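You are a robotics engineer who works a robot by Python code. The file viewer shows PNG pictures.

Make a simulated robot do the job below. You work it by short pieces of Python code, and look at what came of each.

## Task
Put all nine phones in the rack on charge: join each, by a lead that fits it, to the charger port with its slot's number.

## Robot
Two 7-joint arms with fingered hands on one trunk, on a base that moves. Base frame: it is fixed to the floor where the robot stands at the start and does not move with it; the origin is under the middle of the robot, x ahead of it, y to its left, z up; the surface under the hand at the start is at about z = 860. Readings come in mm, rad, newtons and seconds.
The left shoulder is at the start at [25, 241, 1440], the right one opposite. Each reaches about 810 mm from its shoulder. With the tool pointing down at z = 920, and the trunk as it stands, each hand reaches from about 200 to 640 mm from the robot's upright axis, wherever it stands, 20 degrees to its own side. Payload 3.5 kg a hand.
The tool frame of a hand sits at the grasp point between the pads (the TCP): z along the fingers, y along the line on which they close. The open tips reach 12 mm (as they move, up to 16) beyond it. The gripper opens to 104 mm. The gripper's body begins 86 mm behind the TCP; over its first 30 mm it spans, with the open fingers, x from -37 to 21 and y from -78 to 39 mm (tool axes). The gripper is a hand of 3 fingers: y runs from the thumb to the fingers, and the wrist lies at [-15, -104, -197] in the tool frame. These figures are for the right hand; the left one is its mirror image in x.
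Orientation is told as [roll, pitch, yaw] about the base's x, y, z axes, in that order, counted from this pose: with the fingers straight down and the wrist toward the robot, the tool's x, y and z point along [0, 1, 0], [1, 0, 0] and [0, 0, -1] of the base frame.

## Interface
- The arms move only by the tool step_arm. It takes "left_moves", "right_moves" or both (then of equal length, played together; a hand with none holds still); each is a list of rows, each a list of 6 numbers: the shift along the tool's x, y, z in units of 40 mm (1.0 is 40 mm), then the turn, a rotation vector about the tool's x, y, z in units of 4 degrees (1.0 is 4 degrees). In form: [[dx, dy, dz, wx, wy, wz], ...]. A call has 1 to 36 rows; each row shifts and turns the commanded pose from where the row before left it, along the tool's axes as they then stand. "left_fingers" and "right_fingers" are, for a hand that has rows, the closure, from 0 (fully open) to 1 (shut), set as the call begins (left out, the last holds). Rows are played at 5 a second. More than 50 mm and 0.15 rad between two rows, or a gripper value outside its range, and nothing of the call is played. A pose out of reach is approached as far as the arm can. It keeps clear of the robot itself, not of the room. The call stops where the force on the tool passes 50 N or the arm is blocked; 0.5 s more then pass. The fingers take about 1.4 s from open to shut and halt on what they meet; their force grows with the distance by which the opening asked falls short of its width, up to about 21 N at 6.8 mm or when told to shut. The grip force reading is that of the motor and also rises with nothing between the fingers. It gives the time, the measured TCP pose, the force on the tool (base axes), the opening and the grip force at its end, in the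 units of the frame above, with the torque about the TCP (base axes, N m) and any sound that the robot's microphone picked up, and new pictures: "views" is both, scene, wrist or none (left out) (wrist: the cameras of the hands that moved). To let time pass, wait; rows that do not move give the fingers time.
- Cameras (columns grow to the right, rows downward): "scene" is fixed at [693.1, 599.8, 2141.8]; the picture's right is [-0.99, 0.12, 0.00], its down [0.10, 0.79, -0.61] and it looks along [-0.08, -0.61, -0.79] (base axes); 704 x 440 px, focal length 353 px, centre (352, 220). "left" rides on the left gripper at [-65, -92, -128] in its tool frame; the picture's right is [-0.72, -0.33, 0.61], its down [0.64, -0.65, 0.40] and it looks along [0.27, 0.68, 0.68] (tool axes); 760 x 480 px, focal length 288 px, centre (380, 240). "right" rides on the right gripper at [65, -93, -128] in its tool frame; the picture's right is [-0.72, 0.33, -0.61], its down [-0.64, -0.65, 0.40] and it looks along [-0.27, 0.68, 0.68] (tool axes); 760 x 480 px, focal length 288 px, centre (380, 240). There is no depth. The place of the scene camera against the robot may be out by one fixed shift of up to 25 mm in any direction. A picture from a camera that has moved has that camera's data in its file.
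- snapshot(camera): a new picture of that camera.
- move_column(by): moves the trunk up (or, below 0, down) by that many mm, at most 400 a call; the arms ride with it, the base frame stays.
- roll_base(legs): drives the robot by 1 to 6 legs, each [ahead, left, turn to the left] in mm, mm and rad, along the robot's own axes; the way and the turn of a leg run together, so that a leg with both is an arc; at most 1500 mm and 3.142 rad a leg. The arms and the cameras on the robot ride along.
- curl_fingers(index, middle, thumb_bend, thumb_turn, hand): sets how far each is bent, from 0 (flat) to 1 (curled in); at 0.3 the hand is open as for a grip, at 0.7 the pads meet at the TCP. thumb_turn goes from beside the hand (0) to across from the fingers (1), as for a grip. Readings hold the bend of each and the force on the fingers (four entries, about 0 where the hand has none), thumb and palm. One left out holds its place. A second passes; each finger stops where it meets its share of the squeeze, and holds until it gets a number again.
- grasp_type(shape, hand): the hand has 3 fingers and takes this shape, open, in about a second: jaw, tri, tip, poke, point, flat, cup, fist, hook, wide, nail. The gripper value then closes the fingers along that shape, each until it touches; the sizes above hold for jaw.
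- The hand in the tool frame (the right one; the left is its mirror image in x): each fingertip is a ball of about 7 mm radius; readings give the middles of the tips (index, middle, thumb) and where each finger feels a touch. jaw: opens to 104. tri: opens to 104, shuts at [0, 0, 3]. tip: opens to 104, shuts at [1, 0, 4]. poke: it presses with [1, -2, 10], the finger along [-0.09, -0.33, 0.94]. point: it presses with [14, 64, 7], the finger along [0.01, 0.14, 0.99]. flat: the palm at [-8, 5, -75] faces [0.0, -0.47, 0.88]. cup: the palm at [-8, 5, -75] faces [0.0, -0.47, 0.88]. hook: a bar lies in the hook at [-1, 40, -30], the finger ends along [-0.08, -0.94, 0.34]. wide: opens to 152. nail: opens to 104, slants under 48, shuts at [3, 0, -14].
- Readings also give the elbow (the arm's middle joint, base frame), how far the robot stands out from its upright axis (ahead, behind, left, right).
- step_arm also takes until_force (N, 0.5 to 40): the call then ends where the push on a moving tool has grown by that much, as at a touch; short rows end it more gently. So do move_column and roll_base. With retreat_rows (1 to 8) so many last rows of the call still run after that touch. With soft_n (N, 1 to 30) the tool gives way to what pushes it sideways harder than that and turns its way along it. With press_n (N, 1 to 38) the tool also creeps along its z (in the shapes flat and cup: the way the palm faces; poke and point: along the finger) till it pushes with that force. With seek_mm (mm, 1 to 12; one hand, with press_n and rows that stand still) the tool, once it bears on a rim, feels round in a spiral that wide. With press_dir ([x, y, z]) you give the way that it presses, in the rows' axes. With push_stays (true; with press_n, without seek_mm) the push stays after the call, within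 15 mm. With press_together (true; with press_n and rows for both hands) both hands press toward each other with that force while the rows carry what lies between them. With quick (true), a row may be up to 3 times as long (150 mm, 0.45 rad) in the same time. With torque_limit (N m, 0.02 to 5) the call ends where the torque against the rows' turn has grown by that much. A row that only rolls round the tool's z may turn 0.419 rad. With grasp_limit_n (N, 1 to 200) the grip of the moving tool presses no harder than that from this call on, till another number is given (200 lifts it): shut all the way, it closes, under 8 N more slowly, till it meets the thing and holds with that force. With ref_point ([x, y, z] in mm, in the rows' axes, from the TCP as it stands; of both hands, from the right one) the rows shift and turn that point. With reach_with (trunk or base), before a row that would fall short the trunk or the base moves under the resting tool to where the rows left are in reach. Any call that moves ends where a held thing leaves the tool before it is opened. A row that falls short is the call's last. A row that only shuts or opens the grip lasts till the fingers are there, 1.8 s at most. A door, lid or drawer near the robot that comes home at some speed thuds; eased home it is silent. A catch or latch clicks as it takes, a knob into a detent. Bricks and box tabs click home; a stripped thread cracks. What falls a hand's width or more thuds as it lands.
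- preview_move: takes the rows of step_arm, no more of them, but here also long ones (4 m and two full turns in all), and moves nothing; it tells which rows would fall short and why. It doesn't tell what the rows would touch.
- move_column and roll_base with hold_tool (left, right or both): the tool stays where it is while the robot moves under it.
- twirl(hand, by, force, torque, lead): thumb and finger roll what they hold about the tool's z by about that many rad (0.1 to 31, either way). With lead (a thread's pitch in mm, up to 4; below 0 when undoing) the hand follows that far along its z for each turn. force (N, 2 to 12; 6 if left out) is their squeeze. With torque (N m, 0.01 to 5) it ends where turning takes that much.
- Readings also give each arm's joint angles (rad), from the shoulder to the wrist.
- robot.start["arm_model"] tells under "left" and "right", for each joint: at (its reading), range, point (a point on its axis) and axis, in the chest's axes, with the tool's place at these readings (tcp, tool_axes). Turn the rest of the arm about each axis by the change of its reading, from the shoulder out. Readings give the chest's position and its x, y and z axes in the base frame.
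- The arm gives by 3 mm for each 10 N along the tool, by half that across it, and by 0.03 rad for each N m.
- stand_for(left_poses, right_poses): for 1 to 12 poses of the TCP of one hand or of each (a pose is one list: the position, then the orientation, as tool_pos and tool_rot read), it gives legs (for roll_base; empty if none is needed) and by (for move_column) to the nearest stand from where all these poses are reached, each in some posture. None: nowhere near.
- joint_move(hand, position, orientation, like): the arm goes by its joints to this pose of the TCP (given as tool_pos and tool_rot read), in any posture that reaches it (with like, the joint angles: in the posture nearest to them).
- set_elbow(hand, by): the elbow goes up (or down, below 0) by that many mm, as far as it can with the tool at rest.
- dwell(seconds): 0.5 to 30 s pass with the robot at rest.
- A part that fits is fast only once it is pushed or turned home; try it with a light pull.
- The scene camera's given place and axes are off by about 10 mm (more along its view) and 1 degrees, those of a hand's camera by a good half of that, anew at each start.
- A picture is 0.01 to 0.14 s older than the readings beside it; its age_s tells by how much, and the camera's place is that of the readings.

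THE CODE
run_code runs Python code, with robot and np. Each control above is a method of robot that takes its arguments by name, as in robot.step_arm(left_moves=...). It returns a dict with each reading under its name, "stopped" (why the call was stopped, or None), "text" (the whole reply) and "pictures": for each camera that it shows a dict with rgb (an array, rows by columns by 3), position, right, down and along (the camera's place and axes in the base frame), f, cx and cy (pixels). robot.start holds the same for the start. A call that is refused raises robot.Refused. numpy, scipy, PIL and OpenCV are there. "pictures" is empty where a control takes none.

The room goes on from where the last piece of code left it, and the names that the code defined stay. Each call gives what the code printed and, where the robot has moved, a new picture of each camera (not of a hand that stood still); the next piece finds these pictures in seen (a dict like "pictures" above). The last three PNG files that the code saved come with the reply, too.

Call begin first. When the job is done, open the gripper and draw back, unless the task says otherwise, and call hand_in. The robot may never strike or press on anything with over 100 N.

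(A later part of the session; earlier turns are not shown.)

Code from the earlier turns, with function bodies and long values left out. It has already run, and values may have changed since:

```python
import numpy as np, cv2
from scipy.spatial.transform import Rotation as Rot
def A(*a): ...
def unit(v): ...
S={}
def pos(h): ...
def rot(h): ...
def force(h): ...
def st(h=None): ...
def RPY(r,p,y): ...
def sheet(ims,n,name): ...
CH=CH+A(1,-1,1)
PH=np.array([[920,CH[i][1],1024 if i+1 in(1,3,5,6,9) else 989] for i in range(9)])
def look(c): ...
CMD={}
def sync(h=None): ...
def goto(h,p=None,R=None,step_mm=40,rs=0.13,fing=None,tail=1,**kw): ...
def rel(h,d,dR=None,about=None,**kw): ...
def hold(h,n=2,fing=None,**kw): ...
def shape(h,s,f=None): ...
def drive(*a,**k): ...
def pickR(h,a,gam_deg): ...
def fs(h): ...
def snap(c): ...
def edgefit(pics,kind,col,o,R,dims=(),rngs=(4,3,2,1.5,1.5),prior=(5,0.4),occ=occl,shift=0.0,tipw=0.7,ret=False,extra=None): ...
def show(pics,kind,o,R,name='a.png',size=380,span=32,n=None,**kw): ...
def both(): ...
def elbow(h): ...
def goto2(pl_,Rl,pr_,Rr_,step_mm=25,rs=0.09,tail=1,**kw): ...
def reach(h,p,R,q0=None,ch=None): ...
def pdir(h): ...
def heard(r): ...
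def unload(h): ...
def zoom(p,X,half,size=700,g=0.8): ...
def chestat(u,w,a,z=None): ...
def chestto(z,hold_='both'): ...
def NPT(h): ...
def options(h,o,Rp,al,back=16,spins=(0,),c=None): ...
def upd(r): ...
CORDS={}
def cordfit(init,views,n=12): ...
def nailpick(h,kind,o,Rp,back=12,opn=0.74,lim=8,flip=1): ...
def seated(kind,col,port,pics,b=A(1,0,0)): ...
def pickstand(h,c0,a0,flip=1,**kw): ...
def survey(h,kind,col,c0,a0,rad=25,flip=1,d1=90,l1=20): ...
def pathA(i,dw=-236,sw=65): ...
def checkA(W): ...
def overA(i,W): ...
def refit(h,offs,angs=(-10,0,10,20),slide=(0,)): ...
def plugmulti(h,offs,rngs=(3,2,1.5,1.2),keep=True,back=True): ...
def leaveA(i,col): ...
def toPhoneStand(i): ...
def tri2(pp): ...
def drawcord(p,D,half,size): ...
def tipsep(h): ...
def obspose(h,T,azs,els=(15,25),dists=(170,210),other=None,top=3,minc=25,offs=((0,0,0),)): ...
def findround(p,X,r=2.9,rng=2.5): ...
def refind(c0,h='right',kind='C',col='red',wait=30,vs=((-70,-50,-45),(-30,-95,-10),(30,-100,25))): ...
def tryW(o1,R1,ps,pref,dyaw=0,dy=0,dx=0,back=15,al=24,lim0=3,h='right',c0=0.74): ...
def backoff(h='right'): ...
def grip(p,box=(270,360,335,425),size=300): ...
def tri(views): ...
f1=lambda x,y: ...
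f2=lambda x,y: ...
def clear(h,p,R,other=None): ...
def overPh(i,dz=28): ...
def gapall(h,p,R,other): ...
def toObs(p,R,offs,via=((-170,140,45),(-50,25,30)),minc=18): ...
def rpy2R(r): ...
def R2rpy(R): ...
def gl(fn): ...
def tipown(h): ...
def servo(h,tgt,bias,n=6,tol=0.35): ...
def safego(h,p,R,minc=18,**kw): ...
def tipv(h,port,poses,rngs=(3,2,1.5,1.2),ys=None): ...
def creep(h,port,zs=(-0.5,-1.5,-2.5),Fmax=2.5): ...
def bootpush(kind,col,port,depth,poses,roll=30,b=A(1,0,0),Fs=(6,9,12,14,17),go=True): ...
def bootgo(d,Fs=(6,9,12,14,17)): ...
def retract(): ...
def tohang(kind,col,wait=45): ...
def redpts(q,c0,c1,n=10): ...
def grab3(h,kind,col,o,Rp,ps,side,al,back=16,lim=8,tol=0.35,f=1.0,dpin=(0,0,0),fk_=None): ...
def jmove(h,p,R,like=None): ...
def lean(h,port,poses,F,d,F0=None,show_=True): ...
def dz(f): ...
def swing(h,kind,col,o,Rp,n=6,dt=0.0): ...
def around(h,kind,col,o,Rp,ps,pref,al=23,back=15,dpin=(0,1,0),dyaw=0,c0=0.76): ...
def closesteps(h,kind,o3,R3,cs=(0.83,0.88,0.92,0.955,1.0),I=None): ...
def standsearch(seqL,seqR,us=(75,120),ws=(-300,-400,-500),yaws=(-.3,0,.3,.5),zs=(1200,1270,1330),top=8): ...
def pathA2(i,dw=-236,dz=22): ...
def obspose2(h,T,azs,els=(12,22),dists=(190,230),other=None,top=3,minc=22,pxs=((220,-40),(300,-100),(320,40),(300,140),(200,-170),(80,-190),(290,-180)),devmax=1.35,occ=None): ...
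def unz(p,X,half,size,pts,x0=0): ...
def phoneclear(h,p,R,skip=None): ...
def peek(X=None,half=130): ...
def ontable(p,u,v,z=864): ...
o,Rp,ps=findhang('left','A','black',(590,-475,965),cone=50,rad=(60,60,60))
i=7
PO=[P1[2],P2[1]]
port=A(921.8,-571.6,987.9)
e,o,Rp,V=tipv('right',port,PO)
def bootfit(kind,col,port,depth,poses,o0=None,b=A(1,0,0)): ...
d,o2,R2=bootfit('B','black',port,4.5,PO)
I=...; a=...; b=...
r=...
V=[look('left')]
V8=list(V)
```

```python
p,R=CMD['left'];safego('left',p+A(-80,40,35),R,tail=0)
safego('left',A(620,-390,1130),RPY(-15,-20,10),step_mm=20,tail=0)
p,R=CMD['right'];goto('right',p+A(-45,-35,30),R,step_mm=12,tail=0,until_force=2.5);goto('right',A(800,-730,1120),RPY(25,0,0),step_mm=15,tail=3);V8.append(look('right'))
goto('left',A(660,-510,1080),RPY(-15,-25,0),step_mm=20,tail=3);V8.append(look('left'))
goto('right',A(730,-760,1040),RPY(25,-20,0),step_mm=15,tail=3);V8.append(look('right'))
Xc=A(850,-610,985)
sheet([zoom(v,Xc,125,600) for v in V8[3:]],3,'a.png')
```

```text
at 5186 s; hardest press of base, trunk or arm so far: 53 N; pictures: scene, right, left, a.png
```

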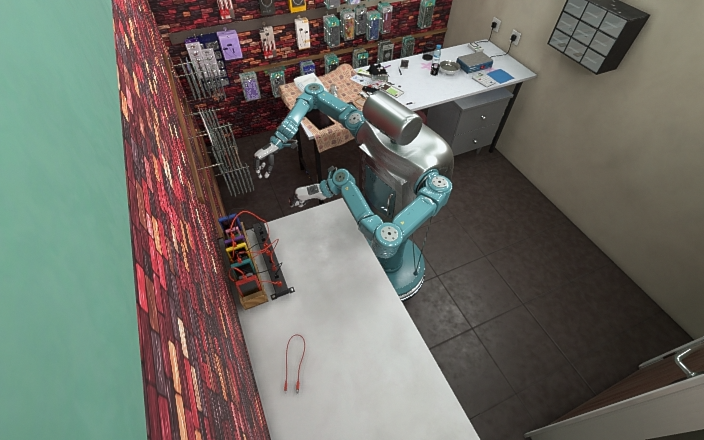

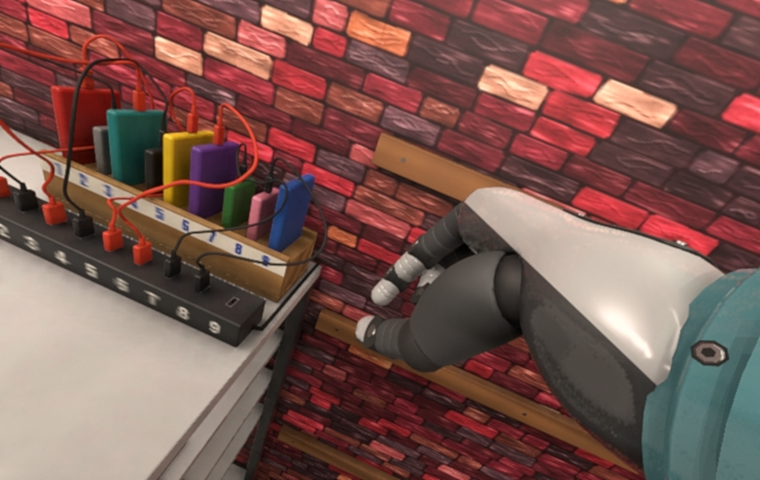

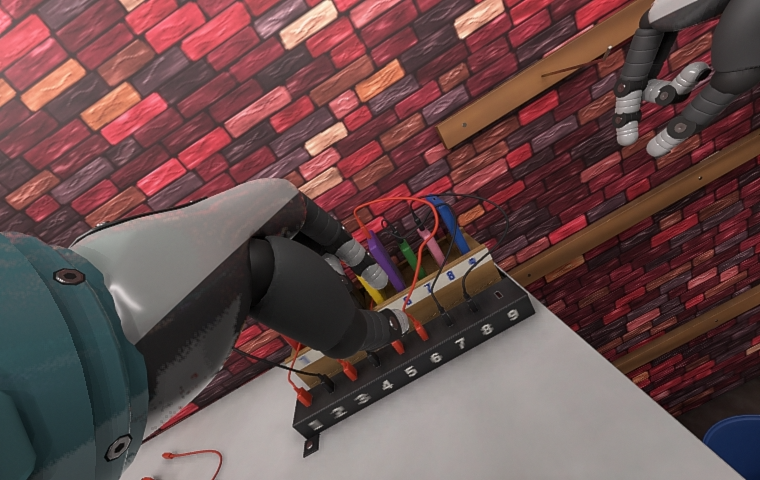

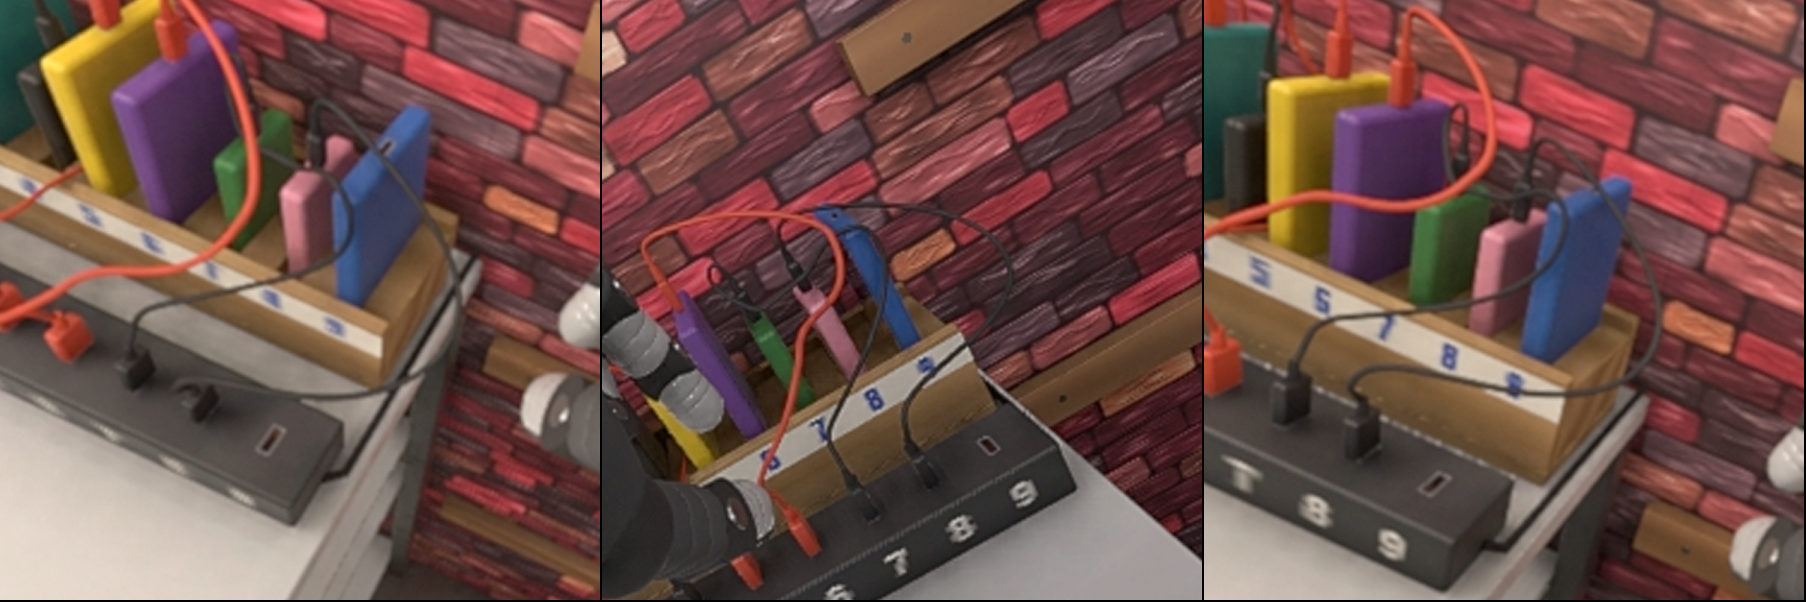

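```python
l0=unz(V8[3],Xc,125,600,[(316,115),(322,102),(345,120),(380,160),(415,205),(445,255),(460,300),(452,335),(420,368),(370,392),(320,396),(260,392),(210,385),(185,381),(178,386)])
l1=unz(V8[4],Xc,125,600,[(782,242),(782,227),(805,215),(850,206),(910,206),(960,214),(995,235),(1010,270),(1000,305),(975,340),(945,368),(915,395),(905,415),(908,438)],x0=602)
l2=unz(V8[5],Xc,125,600,[(1530,160),(1540,144),(1565,150),(1595,180),(1625,225),(1648,280),(1658,325),(1645,360),(1610,383),(1560,391),(1500,386),(1440,377),(1390,369),(1360,373),(1352,390)],x0=1204)
l3=[(300,326),(315,335),(335,355),(360,383),(380,412),(390,445),(388,475)]
init=[CH[7]+A(0,0,33),A(812,-572,945),A(812,-610,952),A(818,-655,965),A(850,-670,1000),A(885,-640,1025),A(910,-600,1038),A(920,-577,1038),PH[7]+A(0,0,32)]
CORDS[8]=cordfit(np.array(init),[(V8[3],l0),(V8[4],l1),(V8[5],l2),(V8[2],l3)],n=20);print(CORDS[8].round())
l0=unz(V8[3],Xc,125,600,[(262,150),(300,163),(335,185),(350,215),(340,250),(310,270),(260,282),(200,297),(155,307),(136,322),(133,345)])
l1=unz(V8[4],Xc,125,600,[(720,275),(745,303),(800,270),(825,242),(850,228),(875,240),(885,275),(878,320),(860,365),(838,410),(830,440),(840,465)],x0=602)
l2=unz(V8[5],Xc,125,600,[(1490,195),(1540,192),(1562,205),(1560,245),(1535,275),(1490,295),(1430,305),(1370,312),(1320,320),(1302,340),(1295,362)],x0=1204)
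CORDS[7]=cordfit(CORDS[7],[(V8[3],l0),(V8[4],l1),(V8[5],l2)],n=20);print(CORDS[7].round())
```

```text
cord len 311.0 cost 17.7
[[ 817. -572.  930.]
 [ 807. -570.  943.]
 [ 805. -580.  954.]
 [ 809. -593.  960.]
 [ 813. -609.  960.]
 [ 818. -625.  962.]
 [ 824. -640.  964.]
 [ 832. -654.  966.]
 [ 842. -666.  968.]
 [ 856. -674.  973.]
 [ 870. -677.  980.]
 [ 880. -673.  991.]
 [ 889. -663.  999.]
 [ 898. -652. 1008.]
 [ 903. -640. 1017.]
 [ 907. -625. 1024.]
 [ 911. -611. 1032.]
 [ 916. -597. 1035.]
 [ 920. -582. 1036.]
 [ 922. -572. 1020.]]
cord len 285.0 cost 15.0
[[ 817. -534.  930.]
 [ 824. -535.  943.]
 [ 830. -542.  954.]
 [ 838. -554.  957.]
 [ 847. -567.  961.]
 [ 855. -579.  967.]
 [ 862. -592.  973.]
 [ 867. -604.  982.]
 [ 873. -613.  993.]
 [ 878. -617. 1007.]
 [ 883. -615. 1020.]
 [ 889. -603. 1025.]
 [ 894. -590. 1020.]
 [ 899. -577. 1014.]
 [ 902. -565. 1006.]
 [ 904. -551. 1004.]
 [ 905. -537. 1007.]
 [ 908. -527. 1018.]
 [ 914. -528. 1029.]
 [ 921. -534. 1020.]]
at 5186 s; hardest press of base, trunk or arm so far: 53 N; pictures: none, as the robot has not moved
```

```python
goto2((580,-330,1130),RPY(-15,-10,10),(590,-780,1130),RPY(25,0,0),step_mm=25)
s=snap('scene');print('red A',ontable(s,297,389).round(),ontable(s,297.5,381).round())
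stp=pickstand('left',(880,60),(0.35,0.94),flip=-1,us=(120,143),yaws=(-.6,-.3,0,.3),zs=(1130,1190,1260));print(stp)
```

```text
red A [893.  55. 864.] [883.  32. 864.]
yaw -20
stand [(np.float64(1.08), 143, -137, -0.3, 1130), (np.float64(1.17), 143, -62, -0.3, 1130), (np.float64(1.18), 143, -137, -0.6, 1190)]
(143, -137, -0.3, 1130)
at 5189 s; hardest press of base, trunk or arm so far: 53 N; pictures: scene, right, left
```

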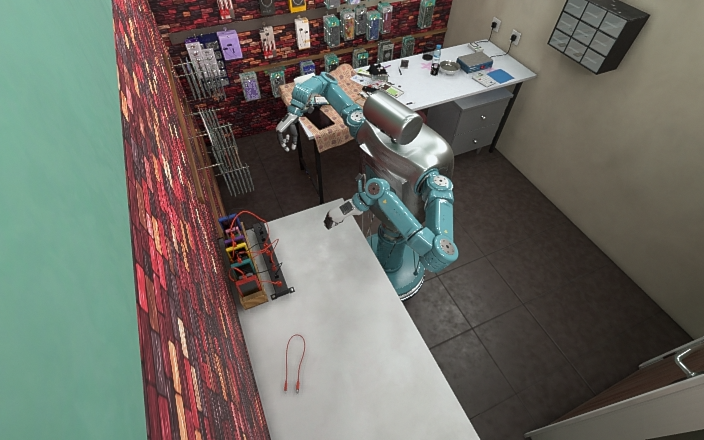

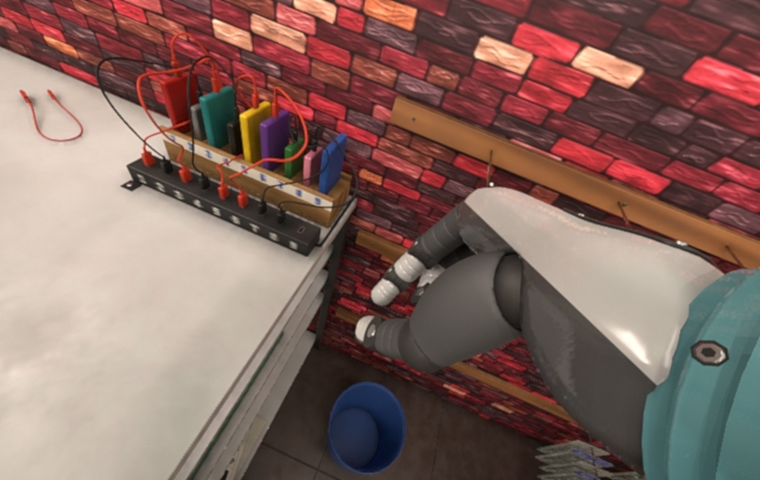

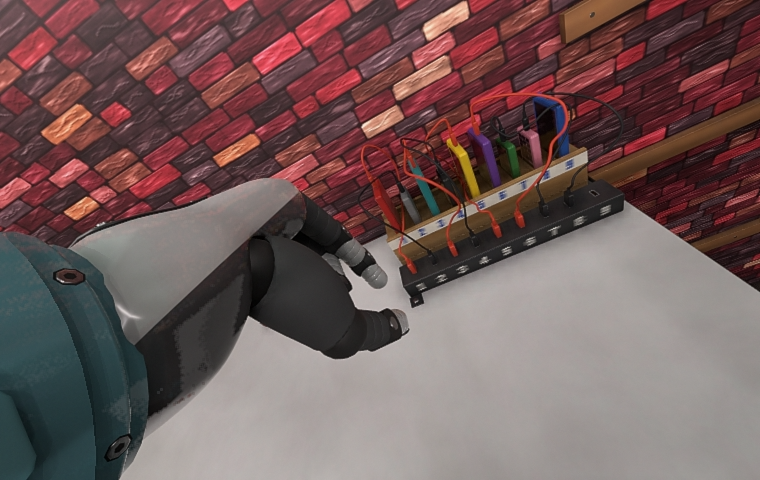

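```python
f=-unit([0.35,0.94,0]);R=pickR('left',f,0);c=A(878,55,866)
for stp in((143,-137,-0.3,1170),(143,-137,-0.5,1170),(143,-100,-0.45,1170)):
    ch=chestat(*stp);q=np.array([1.4,0.9,-1.3,1.5,1.0,-0.9,0.9]);out=[]
    for p_,R_ in((c-f*90+A(0,0,90),Rot.from_rotvec(-R[:,1]*np.radians(20)).as_matrix()@R),(c+A(0,0,-12),R),(c+A(0,0,140),R)):
        r=reach('left',p_,R_,q,ch);q=r['q'];out.append((r['e'],r['mg'],r['el'].tolist(),r['q'][5]))
    print(stp,out)
drive(110,-400,-0.1);drive(138,-125,-0.45);st();print(elbow('left'),elbow('right'))
```

```text
(143, -137, -0.3, 1170) [(0.0, 0.35, [568.0, 187.0, 1139.0], np.float64(-1.19)), (0.0, 1.16, [536.0, 227.0, 1085.0], np.float64(-0.85)), (0.0, 0.82, [544.0, 233.0, 1142.0], np.float64(-1.18))]
(143, -137, -0.5, 1170) [(0.0, 0.77, [561.0, 226.0, 1134.0], np.float64(-1.1)), (0.0, 1.09, [548.0, 238.0, 1116.0], np.float64(-0.73)), (0.0, 0.86, [548.0, 244.0, 1151.0], np.float64(-1.15))]
(143, -100, -0.45, 1170) [(0.0, 0.85, [560.0, 261.0, 1128.0], np.float64(-1.07)), (0.0, 1.11, [556.0, 259.0, 1100.0], np.float64(-0.82)), (0.0, 0.82, [561.0, 263.0, 1144.0], np.float64(-1.19))]
left p [ 607.44 -219.9  1130.1 ] rpy [-15.   -9.9 -28.2] F [-0.3  0.2 -0.2] w 21.2 gf 0.1 q [ 1.84  0.86 -1.17  2.3   1.18 -1.51  1.45]
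right p [ 339.72 -576.98 1130.7 ] rpy [ 25.    0.2 -38.4] F [-0.2 -0.7 -0.1] w 11.6 gf 0.1 q [ 1.5   1.75 -0.78  2.37  1.73 -1.23  1.08]
base [ 137.93 -121.13   -0.46] chest [ 189.22 -147.68 1170.6 ] t 5194.2 stopped None
[ 599.21  155.15 1202.9 ] [ -54.54 -631.05 1193.3 ]
at 5194 s; hardest press of base, trunk or arm so far: 53 N; pictures: scene, right, left
```

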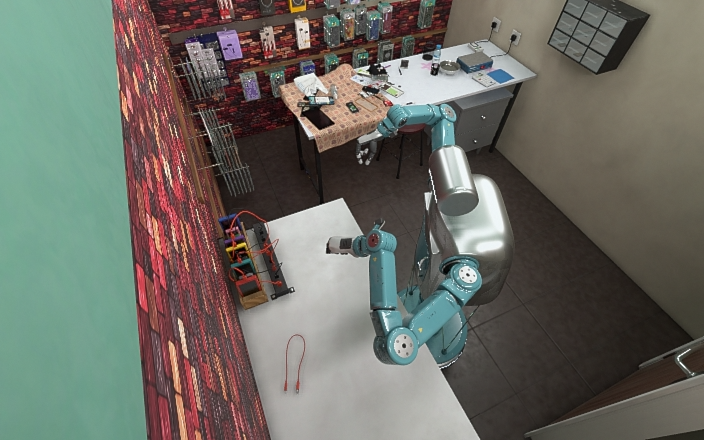

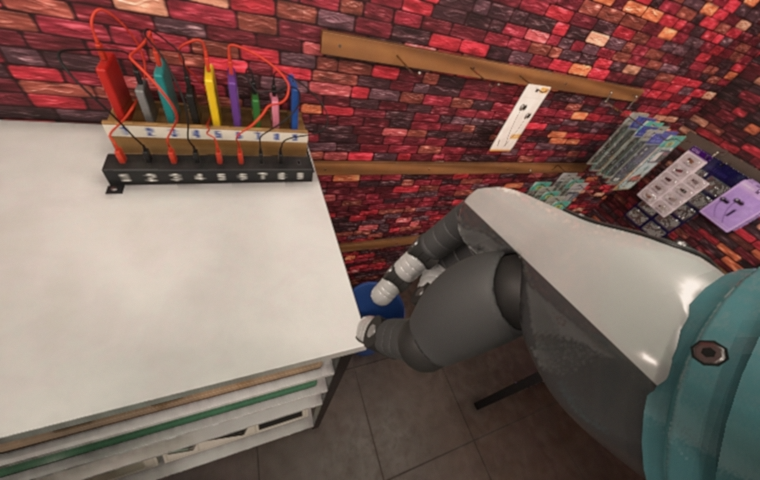

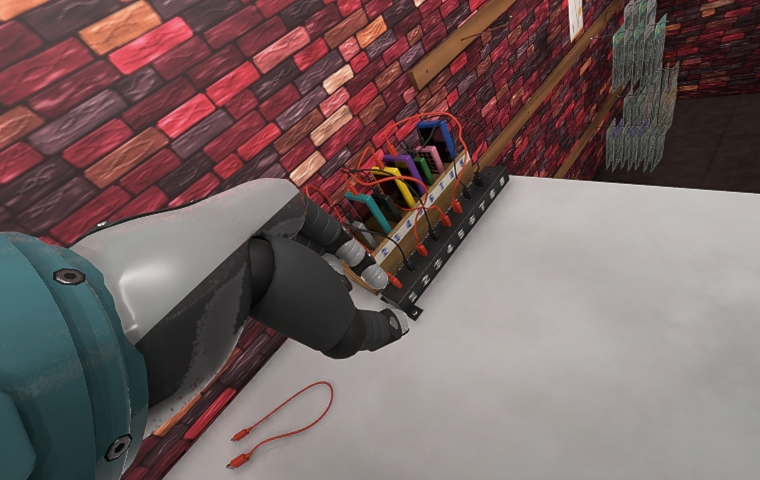

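```python
pl=look('left');fa,ra=ontable(pl,231,466,867),ontable(pl,248,456,867);print(fa,ra,ontable(pl,233,439),ontable(pl,246,432))
shape('left','nail',0.76)
goto('left',(760,20,1070),RPY(-15,0,-20),step_mm=25,rs=0.1);goto('left',(850,120,1000),RPY(-20,0,-20),step_mm=20);st();print(elbow('left'))
o,Rp,ps=survey('left','A','red',fa[:2],(fa-ra)[:2],flip=-1);show(ps,'A',o,Rp,size=450,span=50);print(elbow('left'))
```

```text
[878.9   71.94 867.  ] [864.28  42.97 867.  ] [919.05  58.2  864.  ] [905.82  34.7  864.  ]
left p [ 849.9   120.42 1000.7 ] rpy [-20.    0.1 -20. ] F [ 0.2  0.2 -1.2] w 24.8 gf 0.1 q [ 1.41  1.42 -1.14  1.3   1.84 -1.02  0.  ]
right p [ 339.81 -577.73 1131.4 ] rpy [ 25.    0.2 -38.4] F [-0.6 -0.1 -0.3] w 11.6 gf 0.0 q [ 1.5   1.75 -0.78  2.37  1.73 -1.23  1.08]
base [ 137.96 -121.04   -0.46] chest [ 189.61 -147.79 1171.5 ] t 5202.6 stopped None
[ 505.8   295.09 1157.4 ]
Traceback (most recent call last):
  File "code431", line 4, in <module>
    o,Rp,ps=survey('left','A','red',fa[:2],(fa-ra)[:2],flip=-1);show(ps,'A',o,Rp,size=450,span=50);print(elbow('left'))
            ~~~~~~^^^^^^^^^^^^^^^^^^^^^^^^^^^^^^^^^^^^^^^^^^^^^
RuntimeError: survey pose: gap 16.210003310518346 reach 5.0
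at 5203 s; hardest press of base, trunk or arm so far: 53 N; pictures: scene, left
```

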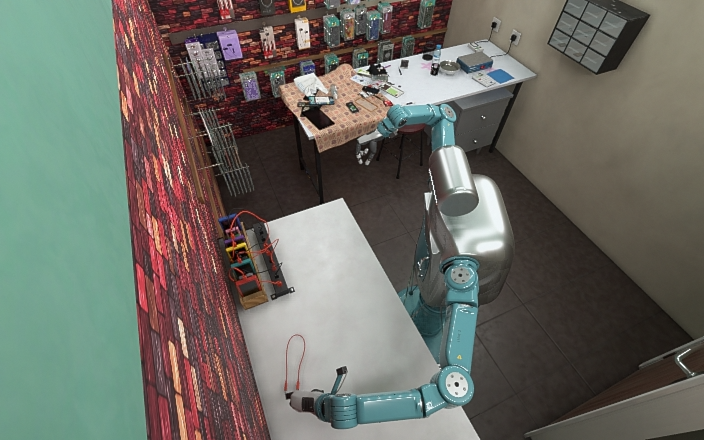

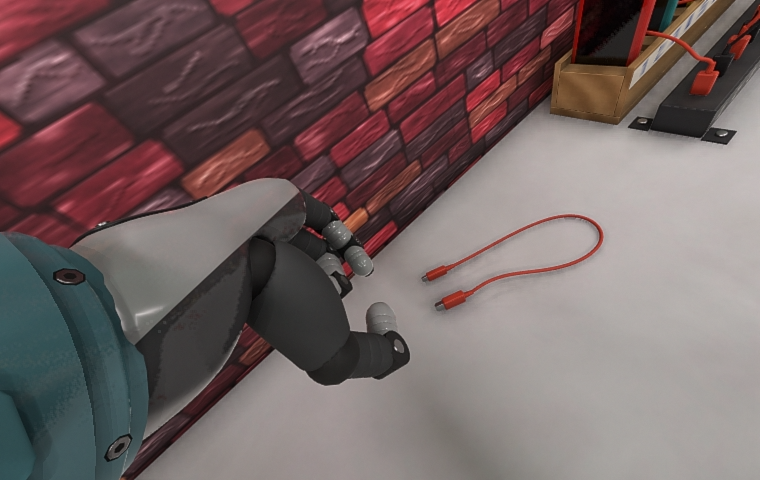

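```python
p0=look('left');fa,ra=ontable(p0,441,305,867),ontable(p0,463,296,867);print(fa,ra)
o,Rp,ps=survey('left','A','red',fa[:2],(0.42,0.91),flip=-1,d1=45,l1=12)
ps.append(p0);o,Rp,info=edgefit(ps,'A','red',o,Rp,prior=(3,0.2),shift=0.5);print(o,Rp.round(2),info)
show(ps,'A',o,Rp,size=450,span=50);print(elbow('left'))
```

```text
[877.6   67.85 867.  ] [866.82  45.2  867.  ]
survey [876.03  65.97 868.47] a [0.4  0.92 0.  ] b [-0.    0.01 -1.  ] {'n': 230, 'med': 0.07, 'good': 217, 'sh': [[-0.0, -0.1], [0.1, 0.1]], 'alt': [217, 217, 149, 146], 'coarse': 0.99} [7, 3]
[876.08  66.02 868.37] [[ 0.4  -0.   -0.92]
 [ 0.92  0.01  0.4 ]
 [ 0.   -1.    0.  ]] {'n': 311, 'med': 0.08, 'good': 292, 'sh': [[0.1, -0.1], [0.1, 0.0], [-0.1, 0.2]]}
[ 551.46  249.04 1136.7 ]
at 5205 s; hardest press of base, trunk or arm so far: 53 N; pictures: scene, left, a.png
```

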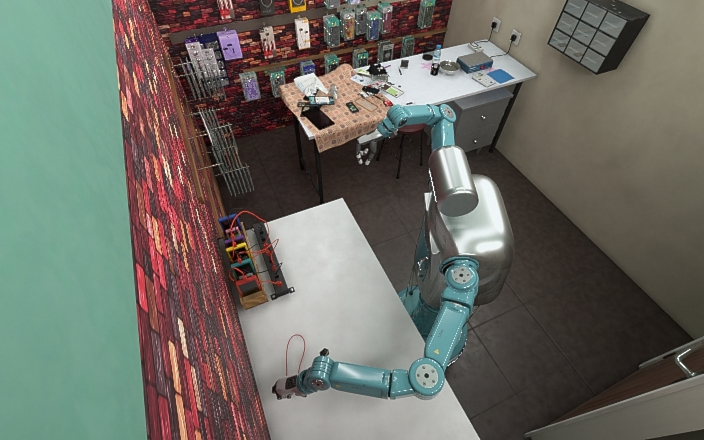

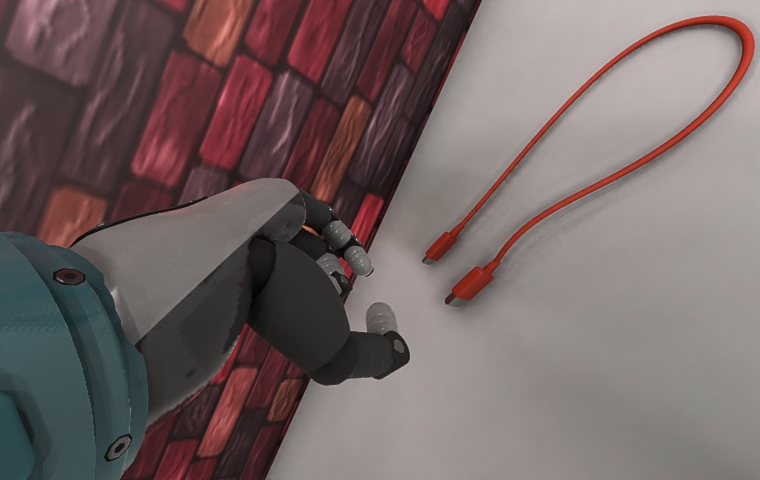

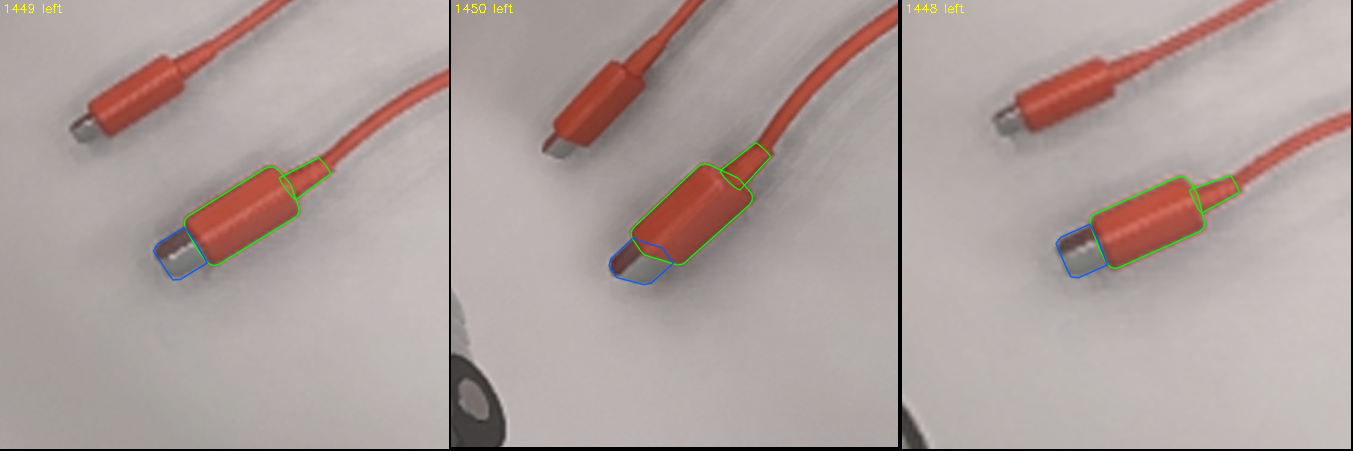

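```python
ok,P_=nailpick('left','A',o,Rp,back=12,opn=0.80,flip=-1);print(ok)
if ok:hold('left',2,1.0,grasp_limit_n=10);fs('left')
G=pos('left')+rot('left')@A(0,0,-12)
sheet([zoom(p,G,60,450) for p in P_],3,'a.png');print(tipsep('left'),elbow('left'))
```

```text
nail corr [ -0.37   0.15 -20.14]
tips z 876.6
tips z 875.8
tips z 874.8
left w 4.2 gf 5.5 ff [4.0, 0.0, 0.0, 0.1, 4.4, 0.0] tips [[-4.9, 6.6, -14.2], [7.6, -3.6, -57.3], [-3.1, -12.8, -15.2]] touch ['left_touch: [[-2.6, 2.0, -12.0], -, [-2.2, -6.1, -14.1]]'] F [-0.4  0.4  1.5]
left w 3.0 gf 8.2 ff [6.9, 0.1, 0.0, 0.0, 7.0, 0.1] tips [[-3.6, 5.4, -13.5], [8.0, -3.2, -58.1], [-3.0, -12.0, -15.4]] touch ['left_touch: [[-3.0, 2.5, -11.7], -, [-2.4, -5.5, -13.1]]'] F [0.  0.4 0.5]
True
left w 2.6 gf 10.1 ff [8.3, 0.0, 0.0, 0.0, 8.3, 0.1] tips [[-4.4, 5.8, -13.5], [8.0, -3.2, -58.1], [-3.0, -12.0, -15.4]] touch ['left_touch: [[-2.9, 2.4, -11.3], -, [-1.8, -5.7, -13.6]]'] F [-0.4  0.3  0.1]
17.95577901401106 [ 546.33  250.03 1125.  ]
at 5221 s; hardest press of base, trunk or arm so far: 53 N; pictures: scene, left, a.png
```

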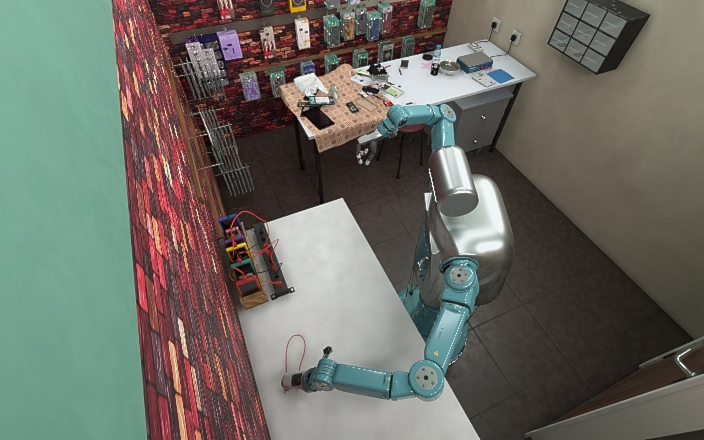

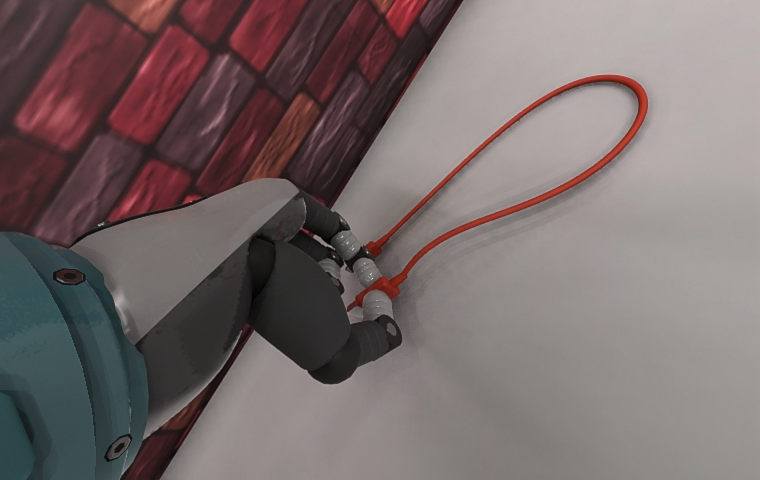

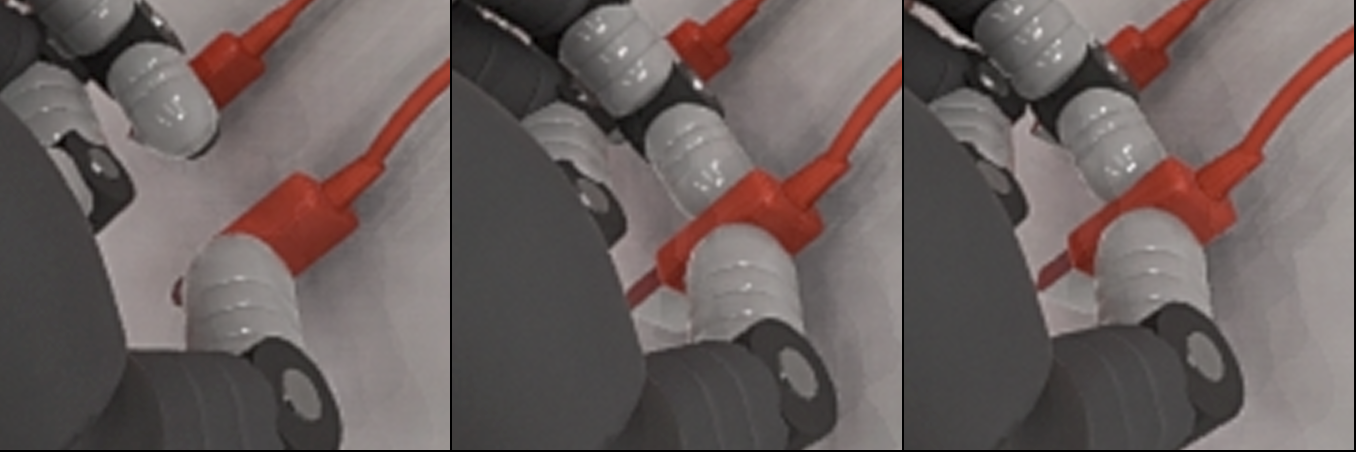

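```python
rel('left',(-65,15,0),step_mm=6,tail=1);fs('left')
rel('left',(0,0,-15),step_mm=1.5,tail=1,until_force=2,quiet=True);print(pos('left'),force('left'))
hold('left',4,0.76);sync('left');rel('left',(0,0,40),step_mm=6,tail=2)
c=pos('left')+rot('left')@NPT('left');print(c)
o,Rp,ps=survey('left','A','red',(c[0]+4,c[1]+11),(0.42,0.91),flip=-1,d1=55,l1=15);show(ps,'A',o,Rp,size=450,span=50)
```

```text
left w 2.6 gf 10.4 ff [8.4, 0.0, 0.0, 0.0, 8.3, 0.0] tips [[-4.4, 5.8, -13.5], [8.0, -3.2, -58.1], [-3.0, -12.0, -15.4]] touch ['left_touch: [[-3.4, 1.1, -11.6], -, [-2.0, -6.1, -12.9]]'] F [ 0.6  0.  -0.3]
[808.11  72.98 858.3 ] [-0.05 -0.51  0.4 ]
[807.1   70.71 913.59]
survey [807.83  82.19 868.88] a [0.23 0.97 0.01] b [ 0.    0.01 -1.  ] {'n': 226, 'med': 0.1, 'good': 217, 'sh': [[-0.0, -0.6], [0.2, 0.5]], 'alt': [217, 133, 133, 100], 'coarse': 0.97} [12, 6]
at 5233 s; hardest press of base, trunk or arm so far: 53 N; pictures: scene, left, a.png
```

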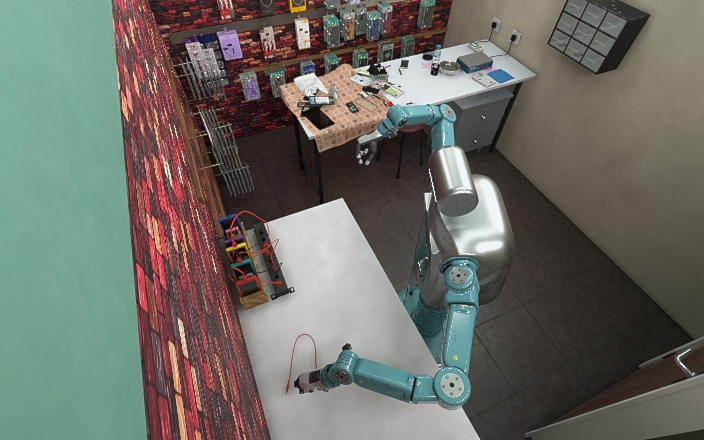

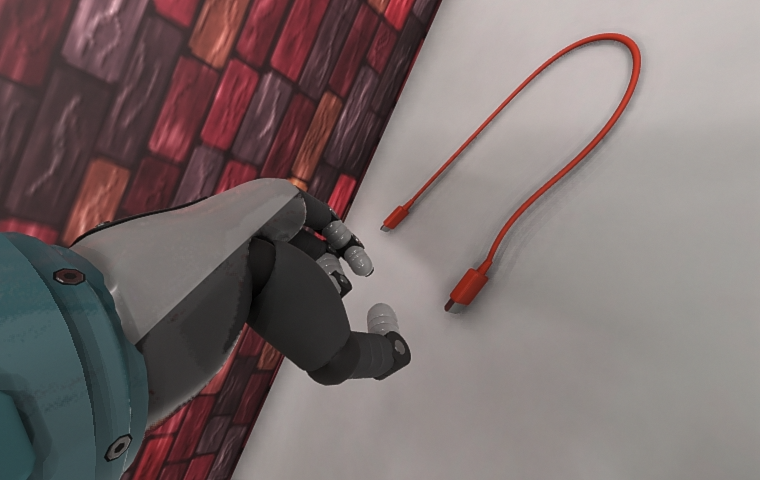

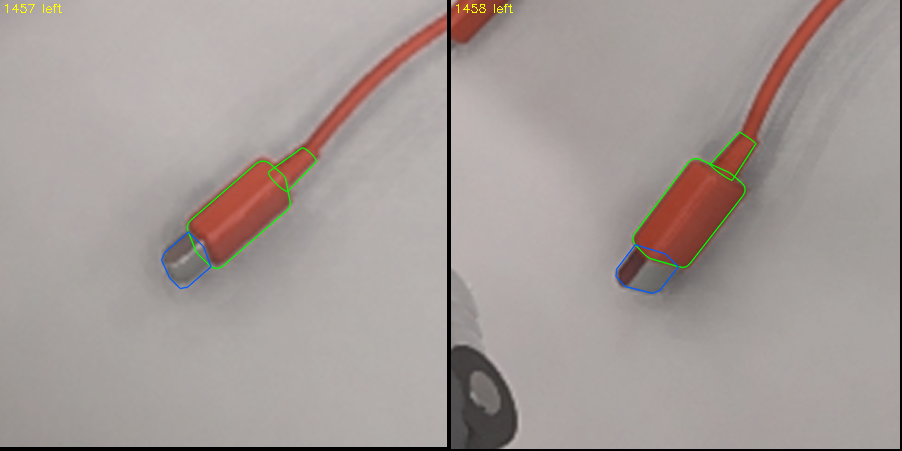

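```python
ok,P_=nailpick('left','A',o,Rp,back=12,opn=0.77,flip=-1);print(ok)
if ok:hold('left',2,1.0,grasp_limit_n=10);fs('left')
G=pos('left')+rot('left')@A(0,0,-12)
sheet([zoom(p,G,60,450) for p in P_],3,'a.png');print(tipsep('left'),elbow('left'))
```

```text
nail corr [  0.62  -0.05 -22.84]
tips z 867.0
left w 4.0 gf 5.2 ff [7.3, 0.1, 0.1, 0.0, 4.0, 0.0] tips [[-4.3, 7.2, -13.5], [8.1, -3.2, -54.8], [-3.0, -11.2, -16.3]] touch ['left_touch: [[-4.4, 6.9, -9.6], -, [-1.9, -4.5, -14.1]]'] F [ 0.2 -0.7  3.4]
left w 2.5 gf 8.1 ff [7.0, 0.0, 0.0, 0.0, 7.0, 0.0] tips [[-4.0, 7.2, -12.8], [7.9, -1.8, -57.6], [-3.3, -11.5, -15.0]] touch ['left_touch: [[-2.1, 1.9, -11.7], -, [-2.3, -5.1, -11.6]]'] F [-0.1  0.1  0.6]
True
left w 2.8 gf 9.7 ff [8.6, 0.1, 0.0, 0.1, 8.4, 0.0] tips [[-4.0, 7.2, -12.8], [7.9, -1.8, -57.6], [-3.3, -11.5, -15.0]] touch ['left_touch: [[-2.1, 2.0, -10.9], -, [-1.1, -5.6, -11.9]]'] F [-0.1  0.5  0.5]
18.841974418834134 [ 505.78  292.91 1132.6 ]
at 5245 s; hardest press of base, trunk or arm so far: 53 N; pictures: scene, left, a.png
```

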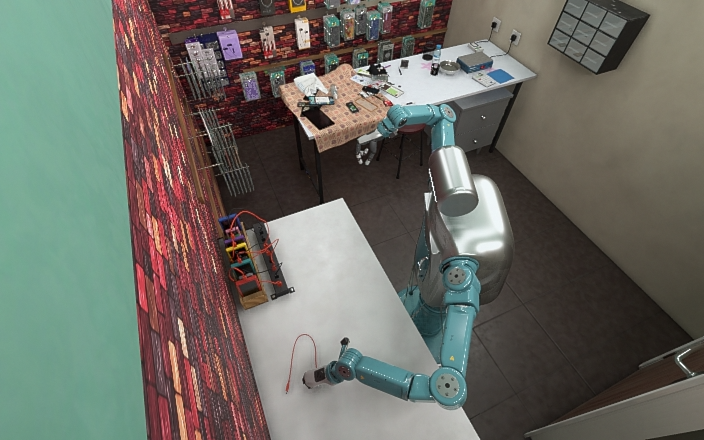

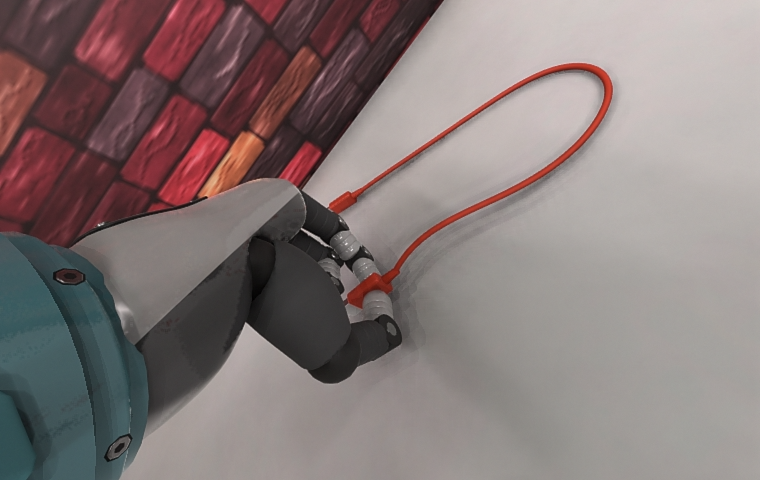

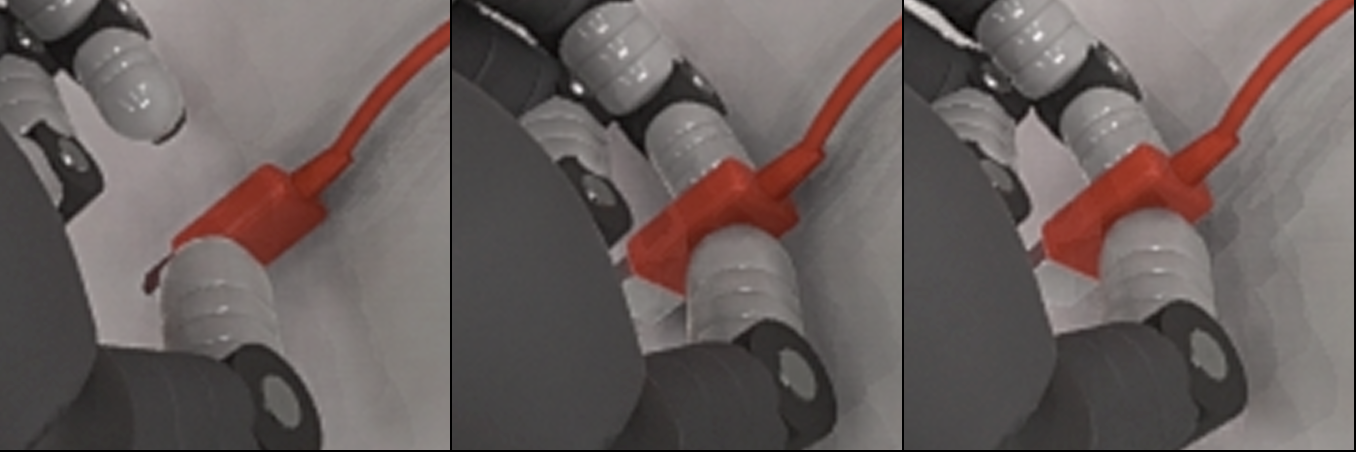

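```python
goto('left',(760,70,960),RPY(-8,0,-15),step_mm=10,rs=0.05,tail=0)
goto('left',(670,20,1060),RPY(-25,0,-20),step_mm=12,rs=0.06,tail=0)
goto('left',(640,-110,1130),RPY(-40,0,-25),step_mm=12,rs=0.06,tail=1);fs('left');st()
chestto(1330);print(elbow('left'),np.array(S['left_joint angles']))
drive(70,-400,0);st()
goto('right',(600,-690,1020),RPY(25,0,0),step_mm=25)
goto('left',(570,-330,1170),RPY(-45,0,0),step_mm=10,rs=0.05,tail=0)
goto('left',(590,-450,1290),RPY(-45,0,0),step_mm=10,rs=0.05);fs('left')
hold('right',3,0.72,grasp_limit_n=3);sync('right')
upd(robot.dwell(seconds=30));fs('left');st()
```

```text
goto off left [-1.54  1.43 -4.7 ] [0.   0.01 0.  ]
left w 2.9 gf 10.3 ff [9.2, 0.0, 0.0, 0.0, 9.1, 0.0] tips [[-4.7, 7.5, -14.4], [7.9, -1.8, -57.6], [-3.3, -11.5, -15.0]] touch ['left_touch: [[-1.1, 1.9, -11.3], -, [-1.1, -6.3, -10.7]]'] F [-1.  -0.4 -0.7]
left p [ 641.48 -110.15 1132.  ] rpy [-40.    0.2 -25.3] F [-1.  -0.4 -0.7] w 2.9 gf 10.3 q [ 1.55  1.45 -0.96  2.22  1.71 -1.02  1.08]
right p [ 339.91 -577.76 1131.  ] rpy [ 25.    0.2 -38.4] F [ 0.1 -0.   0.3] w 11.6 gf 0.0 q [ 1.51  1.75 -0.77  2.36  1.73 -1.24  1.08]
base [ 137.93 -121.13   -0.46] chest [ 191.15 -147.52 1170.  ] t 5253.5 stopped None
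[ 477.9   302.67 1298.4 ] [ 1.16  1.39 -1.26  2.13  1.36 -0.58  1.03]
left p [ 517.35 -159.74 1131.7 ] rpy [-40.1  -0.1   1.8] F [-0.5  0.   1.2] w 2.8 gf 9.6 q [ 1.16  1.39 -1.26  2.13  1.36 -0.58  1.03]
right p [ 460.31 -708.54 1132.7 ] rpy [ 24.9   0.2 -11.5] F [-0.3 -0.2 -0.1] w 11.6 gf 0.0 q [ 1.2   1.72 -1.28  2.39  1.14 -0.76  1.23]
base [  74.02 -394.82    0.01] chest [  92.98 -394.87 1328.2 ] t 5259.7 stopped None
left w 2.8 gf 9.7 ff [8.9, 0.1, 0.0, 0.1, 8.8, 0.0] tips [[-4.7, 7.5, -14.4], [7.9, -1.8, -57.6], [-3.3, -11.5, -15.0]] touch ['left_touch: [[-1.0, 1.9, -11.0], -, [-1.2, -5.5, -11.1]]'] F [0.5 0.6 0.5]
left w 2.8 gf 10.5 ff [8.8, 0.0, 0.0, 0.0, 9.7, 0.0] tips [[-6.2, 6.2, -14.4], [7.9, -1.8, -57.6], [-4.0, -12.0, -14.6]] touch ['left_touch: [[-7.1, 2.3, -13.2], -, [-4.7, -6.8, -14.0]]'] F [-0.5 -0.2  0.5]
left p [ 588.84 -447.6  1288.7 ] rpy [-45.1   0.1   0.1] F [-0.5 -0.2  0.5] w 2.8 gf 10.5 q [ 1.54  0.41 -1.17  1.77  1.05 -1.12  1.63]
right p [ 597.57 -689.8  1018.4 ] rpy [25.   0.1 -0.2] F [ 0.1  0.7 -0.3] w 27.3 gf 0.0 q [ 1.1   1.17 -1.35  1.69  1.31 -0.58  0.7 ]
base [  74.02 -394.82    0.01] chest [  92.29 -396.13 1329.  ] t 5301.5 stopped None
at 5302 s; hardest press of base, trunk or arm so far: 53 N; pictures: scene, right, left
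```

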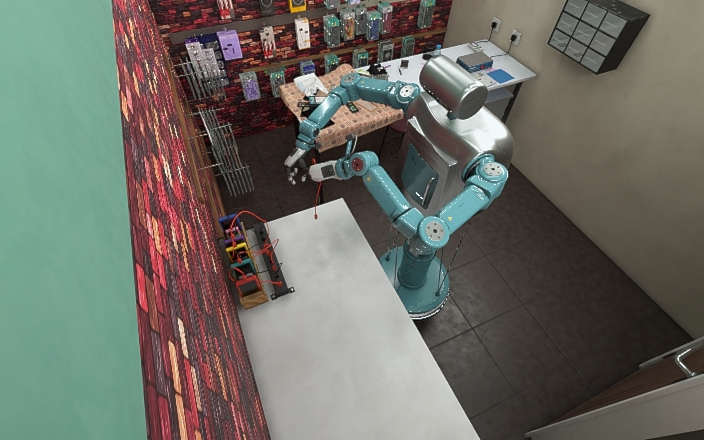

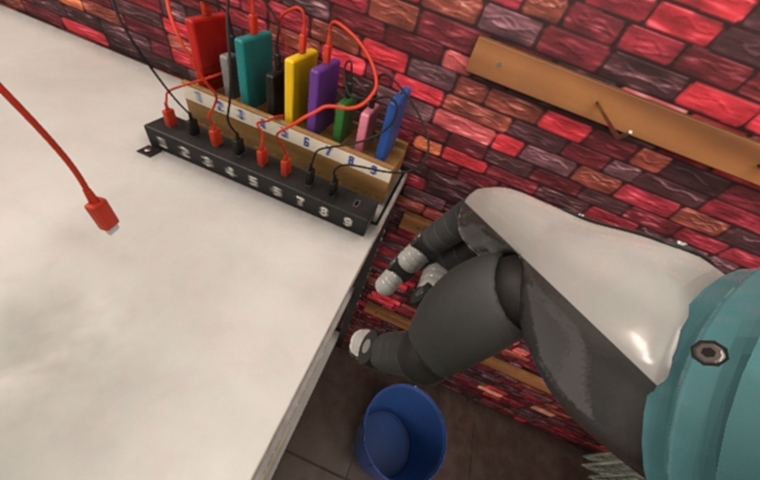

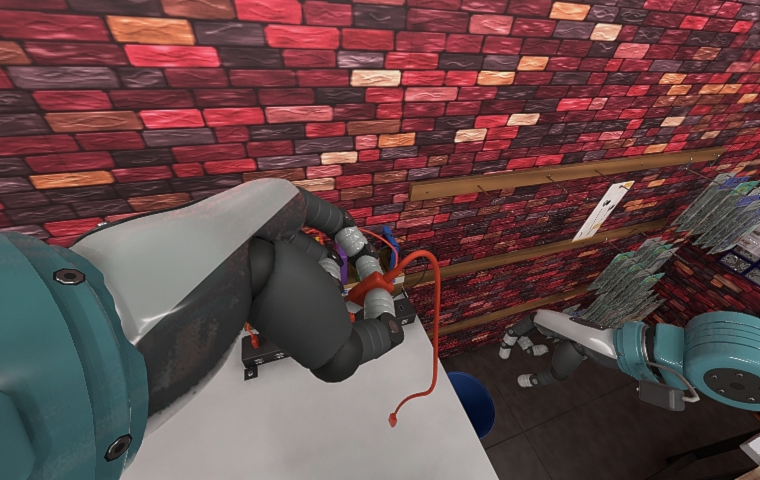

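```python
pl=look('left');pr=look('right');c=tri([(pl,(392,424)),(pr,(109,226))]);print(c)
o,Rp,ps=refind(c,wait=40,vs=((30,-100,25),(-30,-95,-10),(-70,-60,-45)))
print(Rp.round(2));options('right',o,Rp,22,back=15);fs('left')
```

```text
[ 590.85 -491.35  985.28]
hanging [ 592.65 -490.87  985.03] a [ 0.01  0.01 -1.  ] yaw 7 {'n': 267, 'med': 0.19, 'good': 203, 'sh': [[0.1, -0.9], [0.2, 0.6], [0.3, 0.2]]}
[[ 0.01  0.99  0.12]
 [ 0.01  0.12 -0.99]
 [-1.    0.01 -0.01]]
spin 0 k 2 s -1 across W rpy [23. -1.  7.] cord dir [ 0.39  0.01 -0.92] e 0.0 mg 0.75 el [ 329. -815. 1205.] wr [ 498. -593. 1175.]
spin 0 k 1 s 1 across T rpy [ 23.   1. -83.] cord dir [ 0.38 -0.01 -0.92] e 0.0 mg 0.03 el [ 392. -661. 1203.] wr [ 491. -400. 1178.]
spin 0 k 1 s -1 across T rpy [21. -1. 97.] cord dir [ 0.37  0.01 -0.93] e 8.6 mg 0.16 el [ 409. -612. 1252.] wr [ 679. -588. 1181.]
left w 2.3 gf 9.9 ff [9.0, 0.0, 0.0, 0.1, 9.3, 0.0] tips [[-5.9, 6.7, -13.8], [7.9, -1.8, -57.6], [-3.2, -12.1, -15.3]] touch ['left_touch: [[-4.2, 1.3, -12.8], -, [-4.1, -6.4, -13.9]]'] F [ 0.6 -0.4  0.8]
at 5348 s; hardest press of base, trunk or arm so far: 53 N; pictures: scene, right, a.png
```

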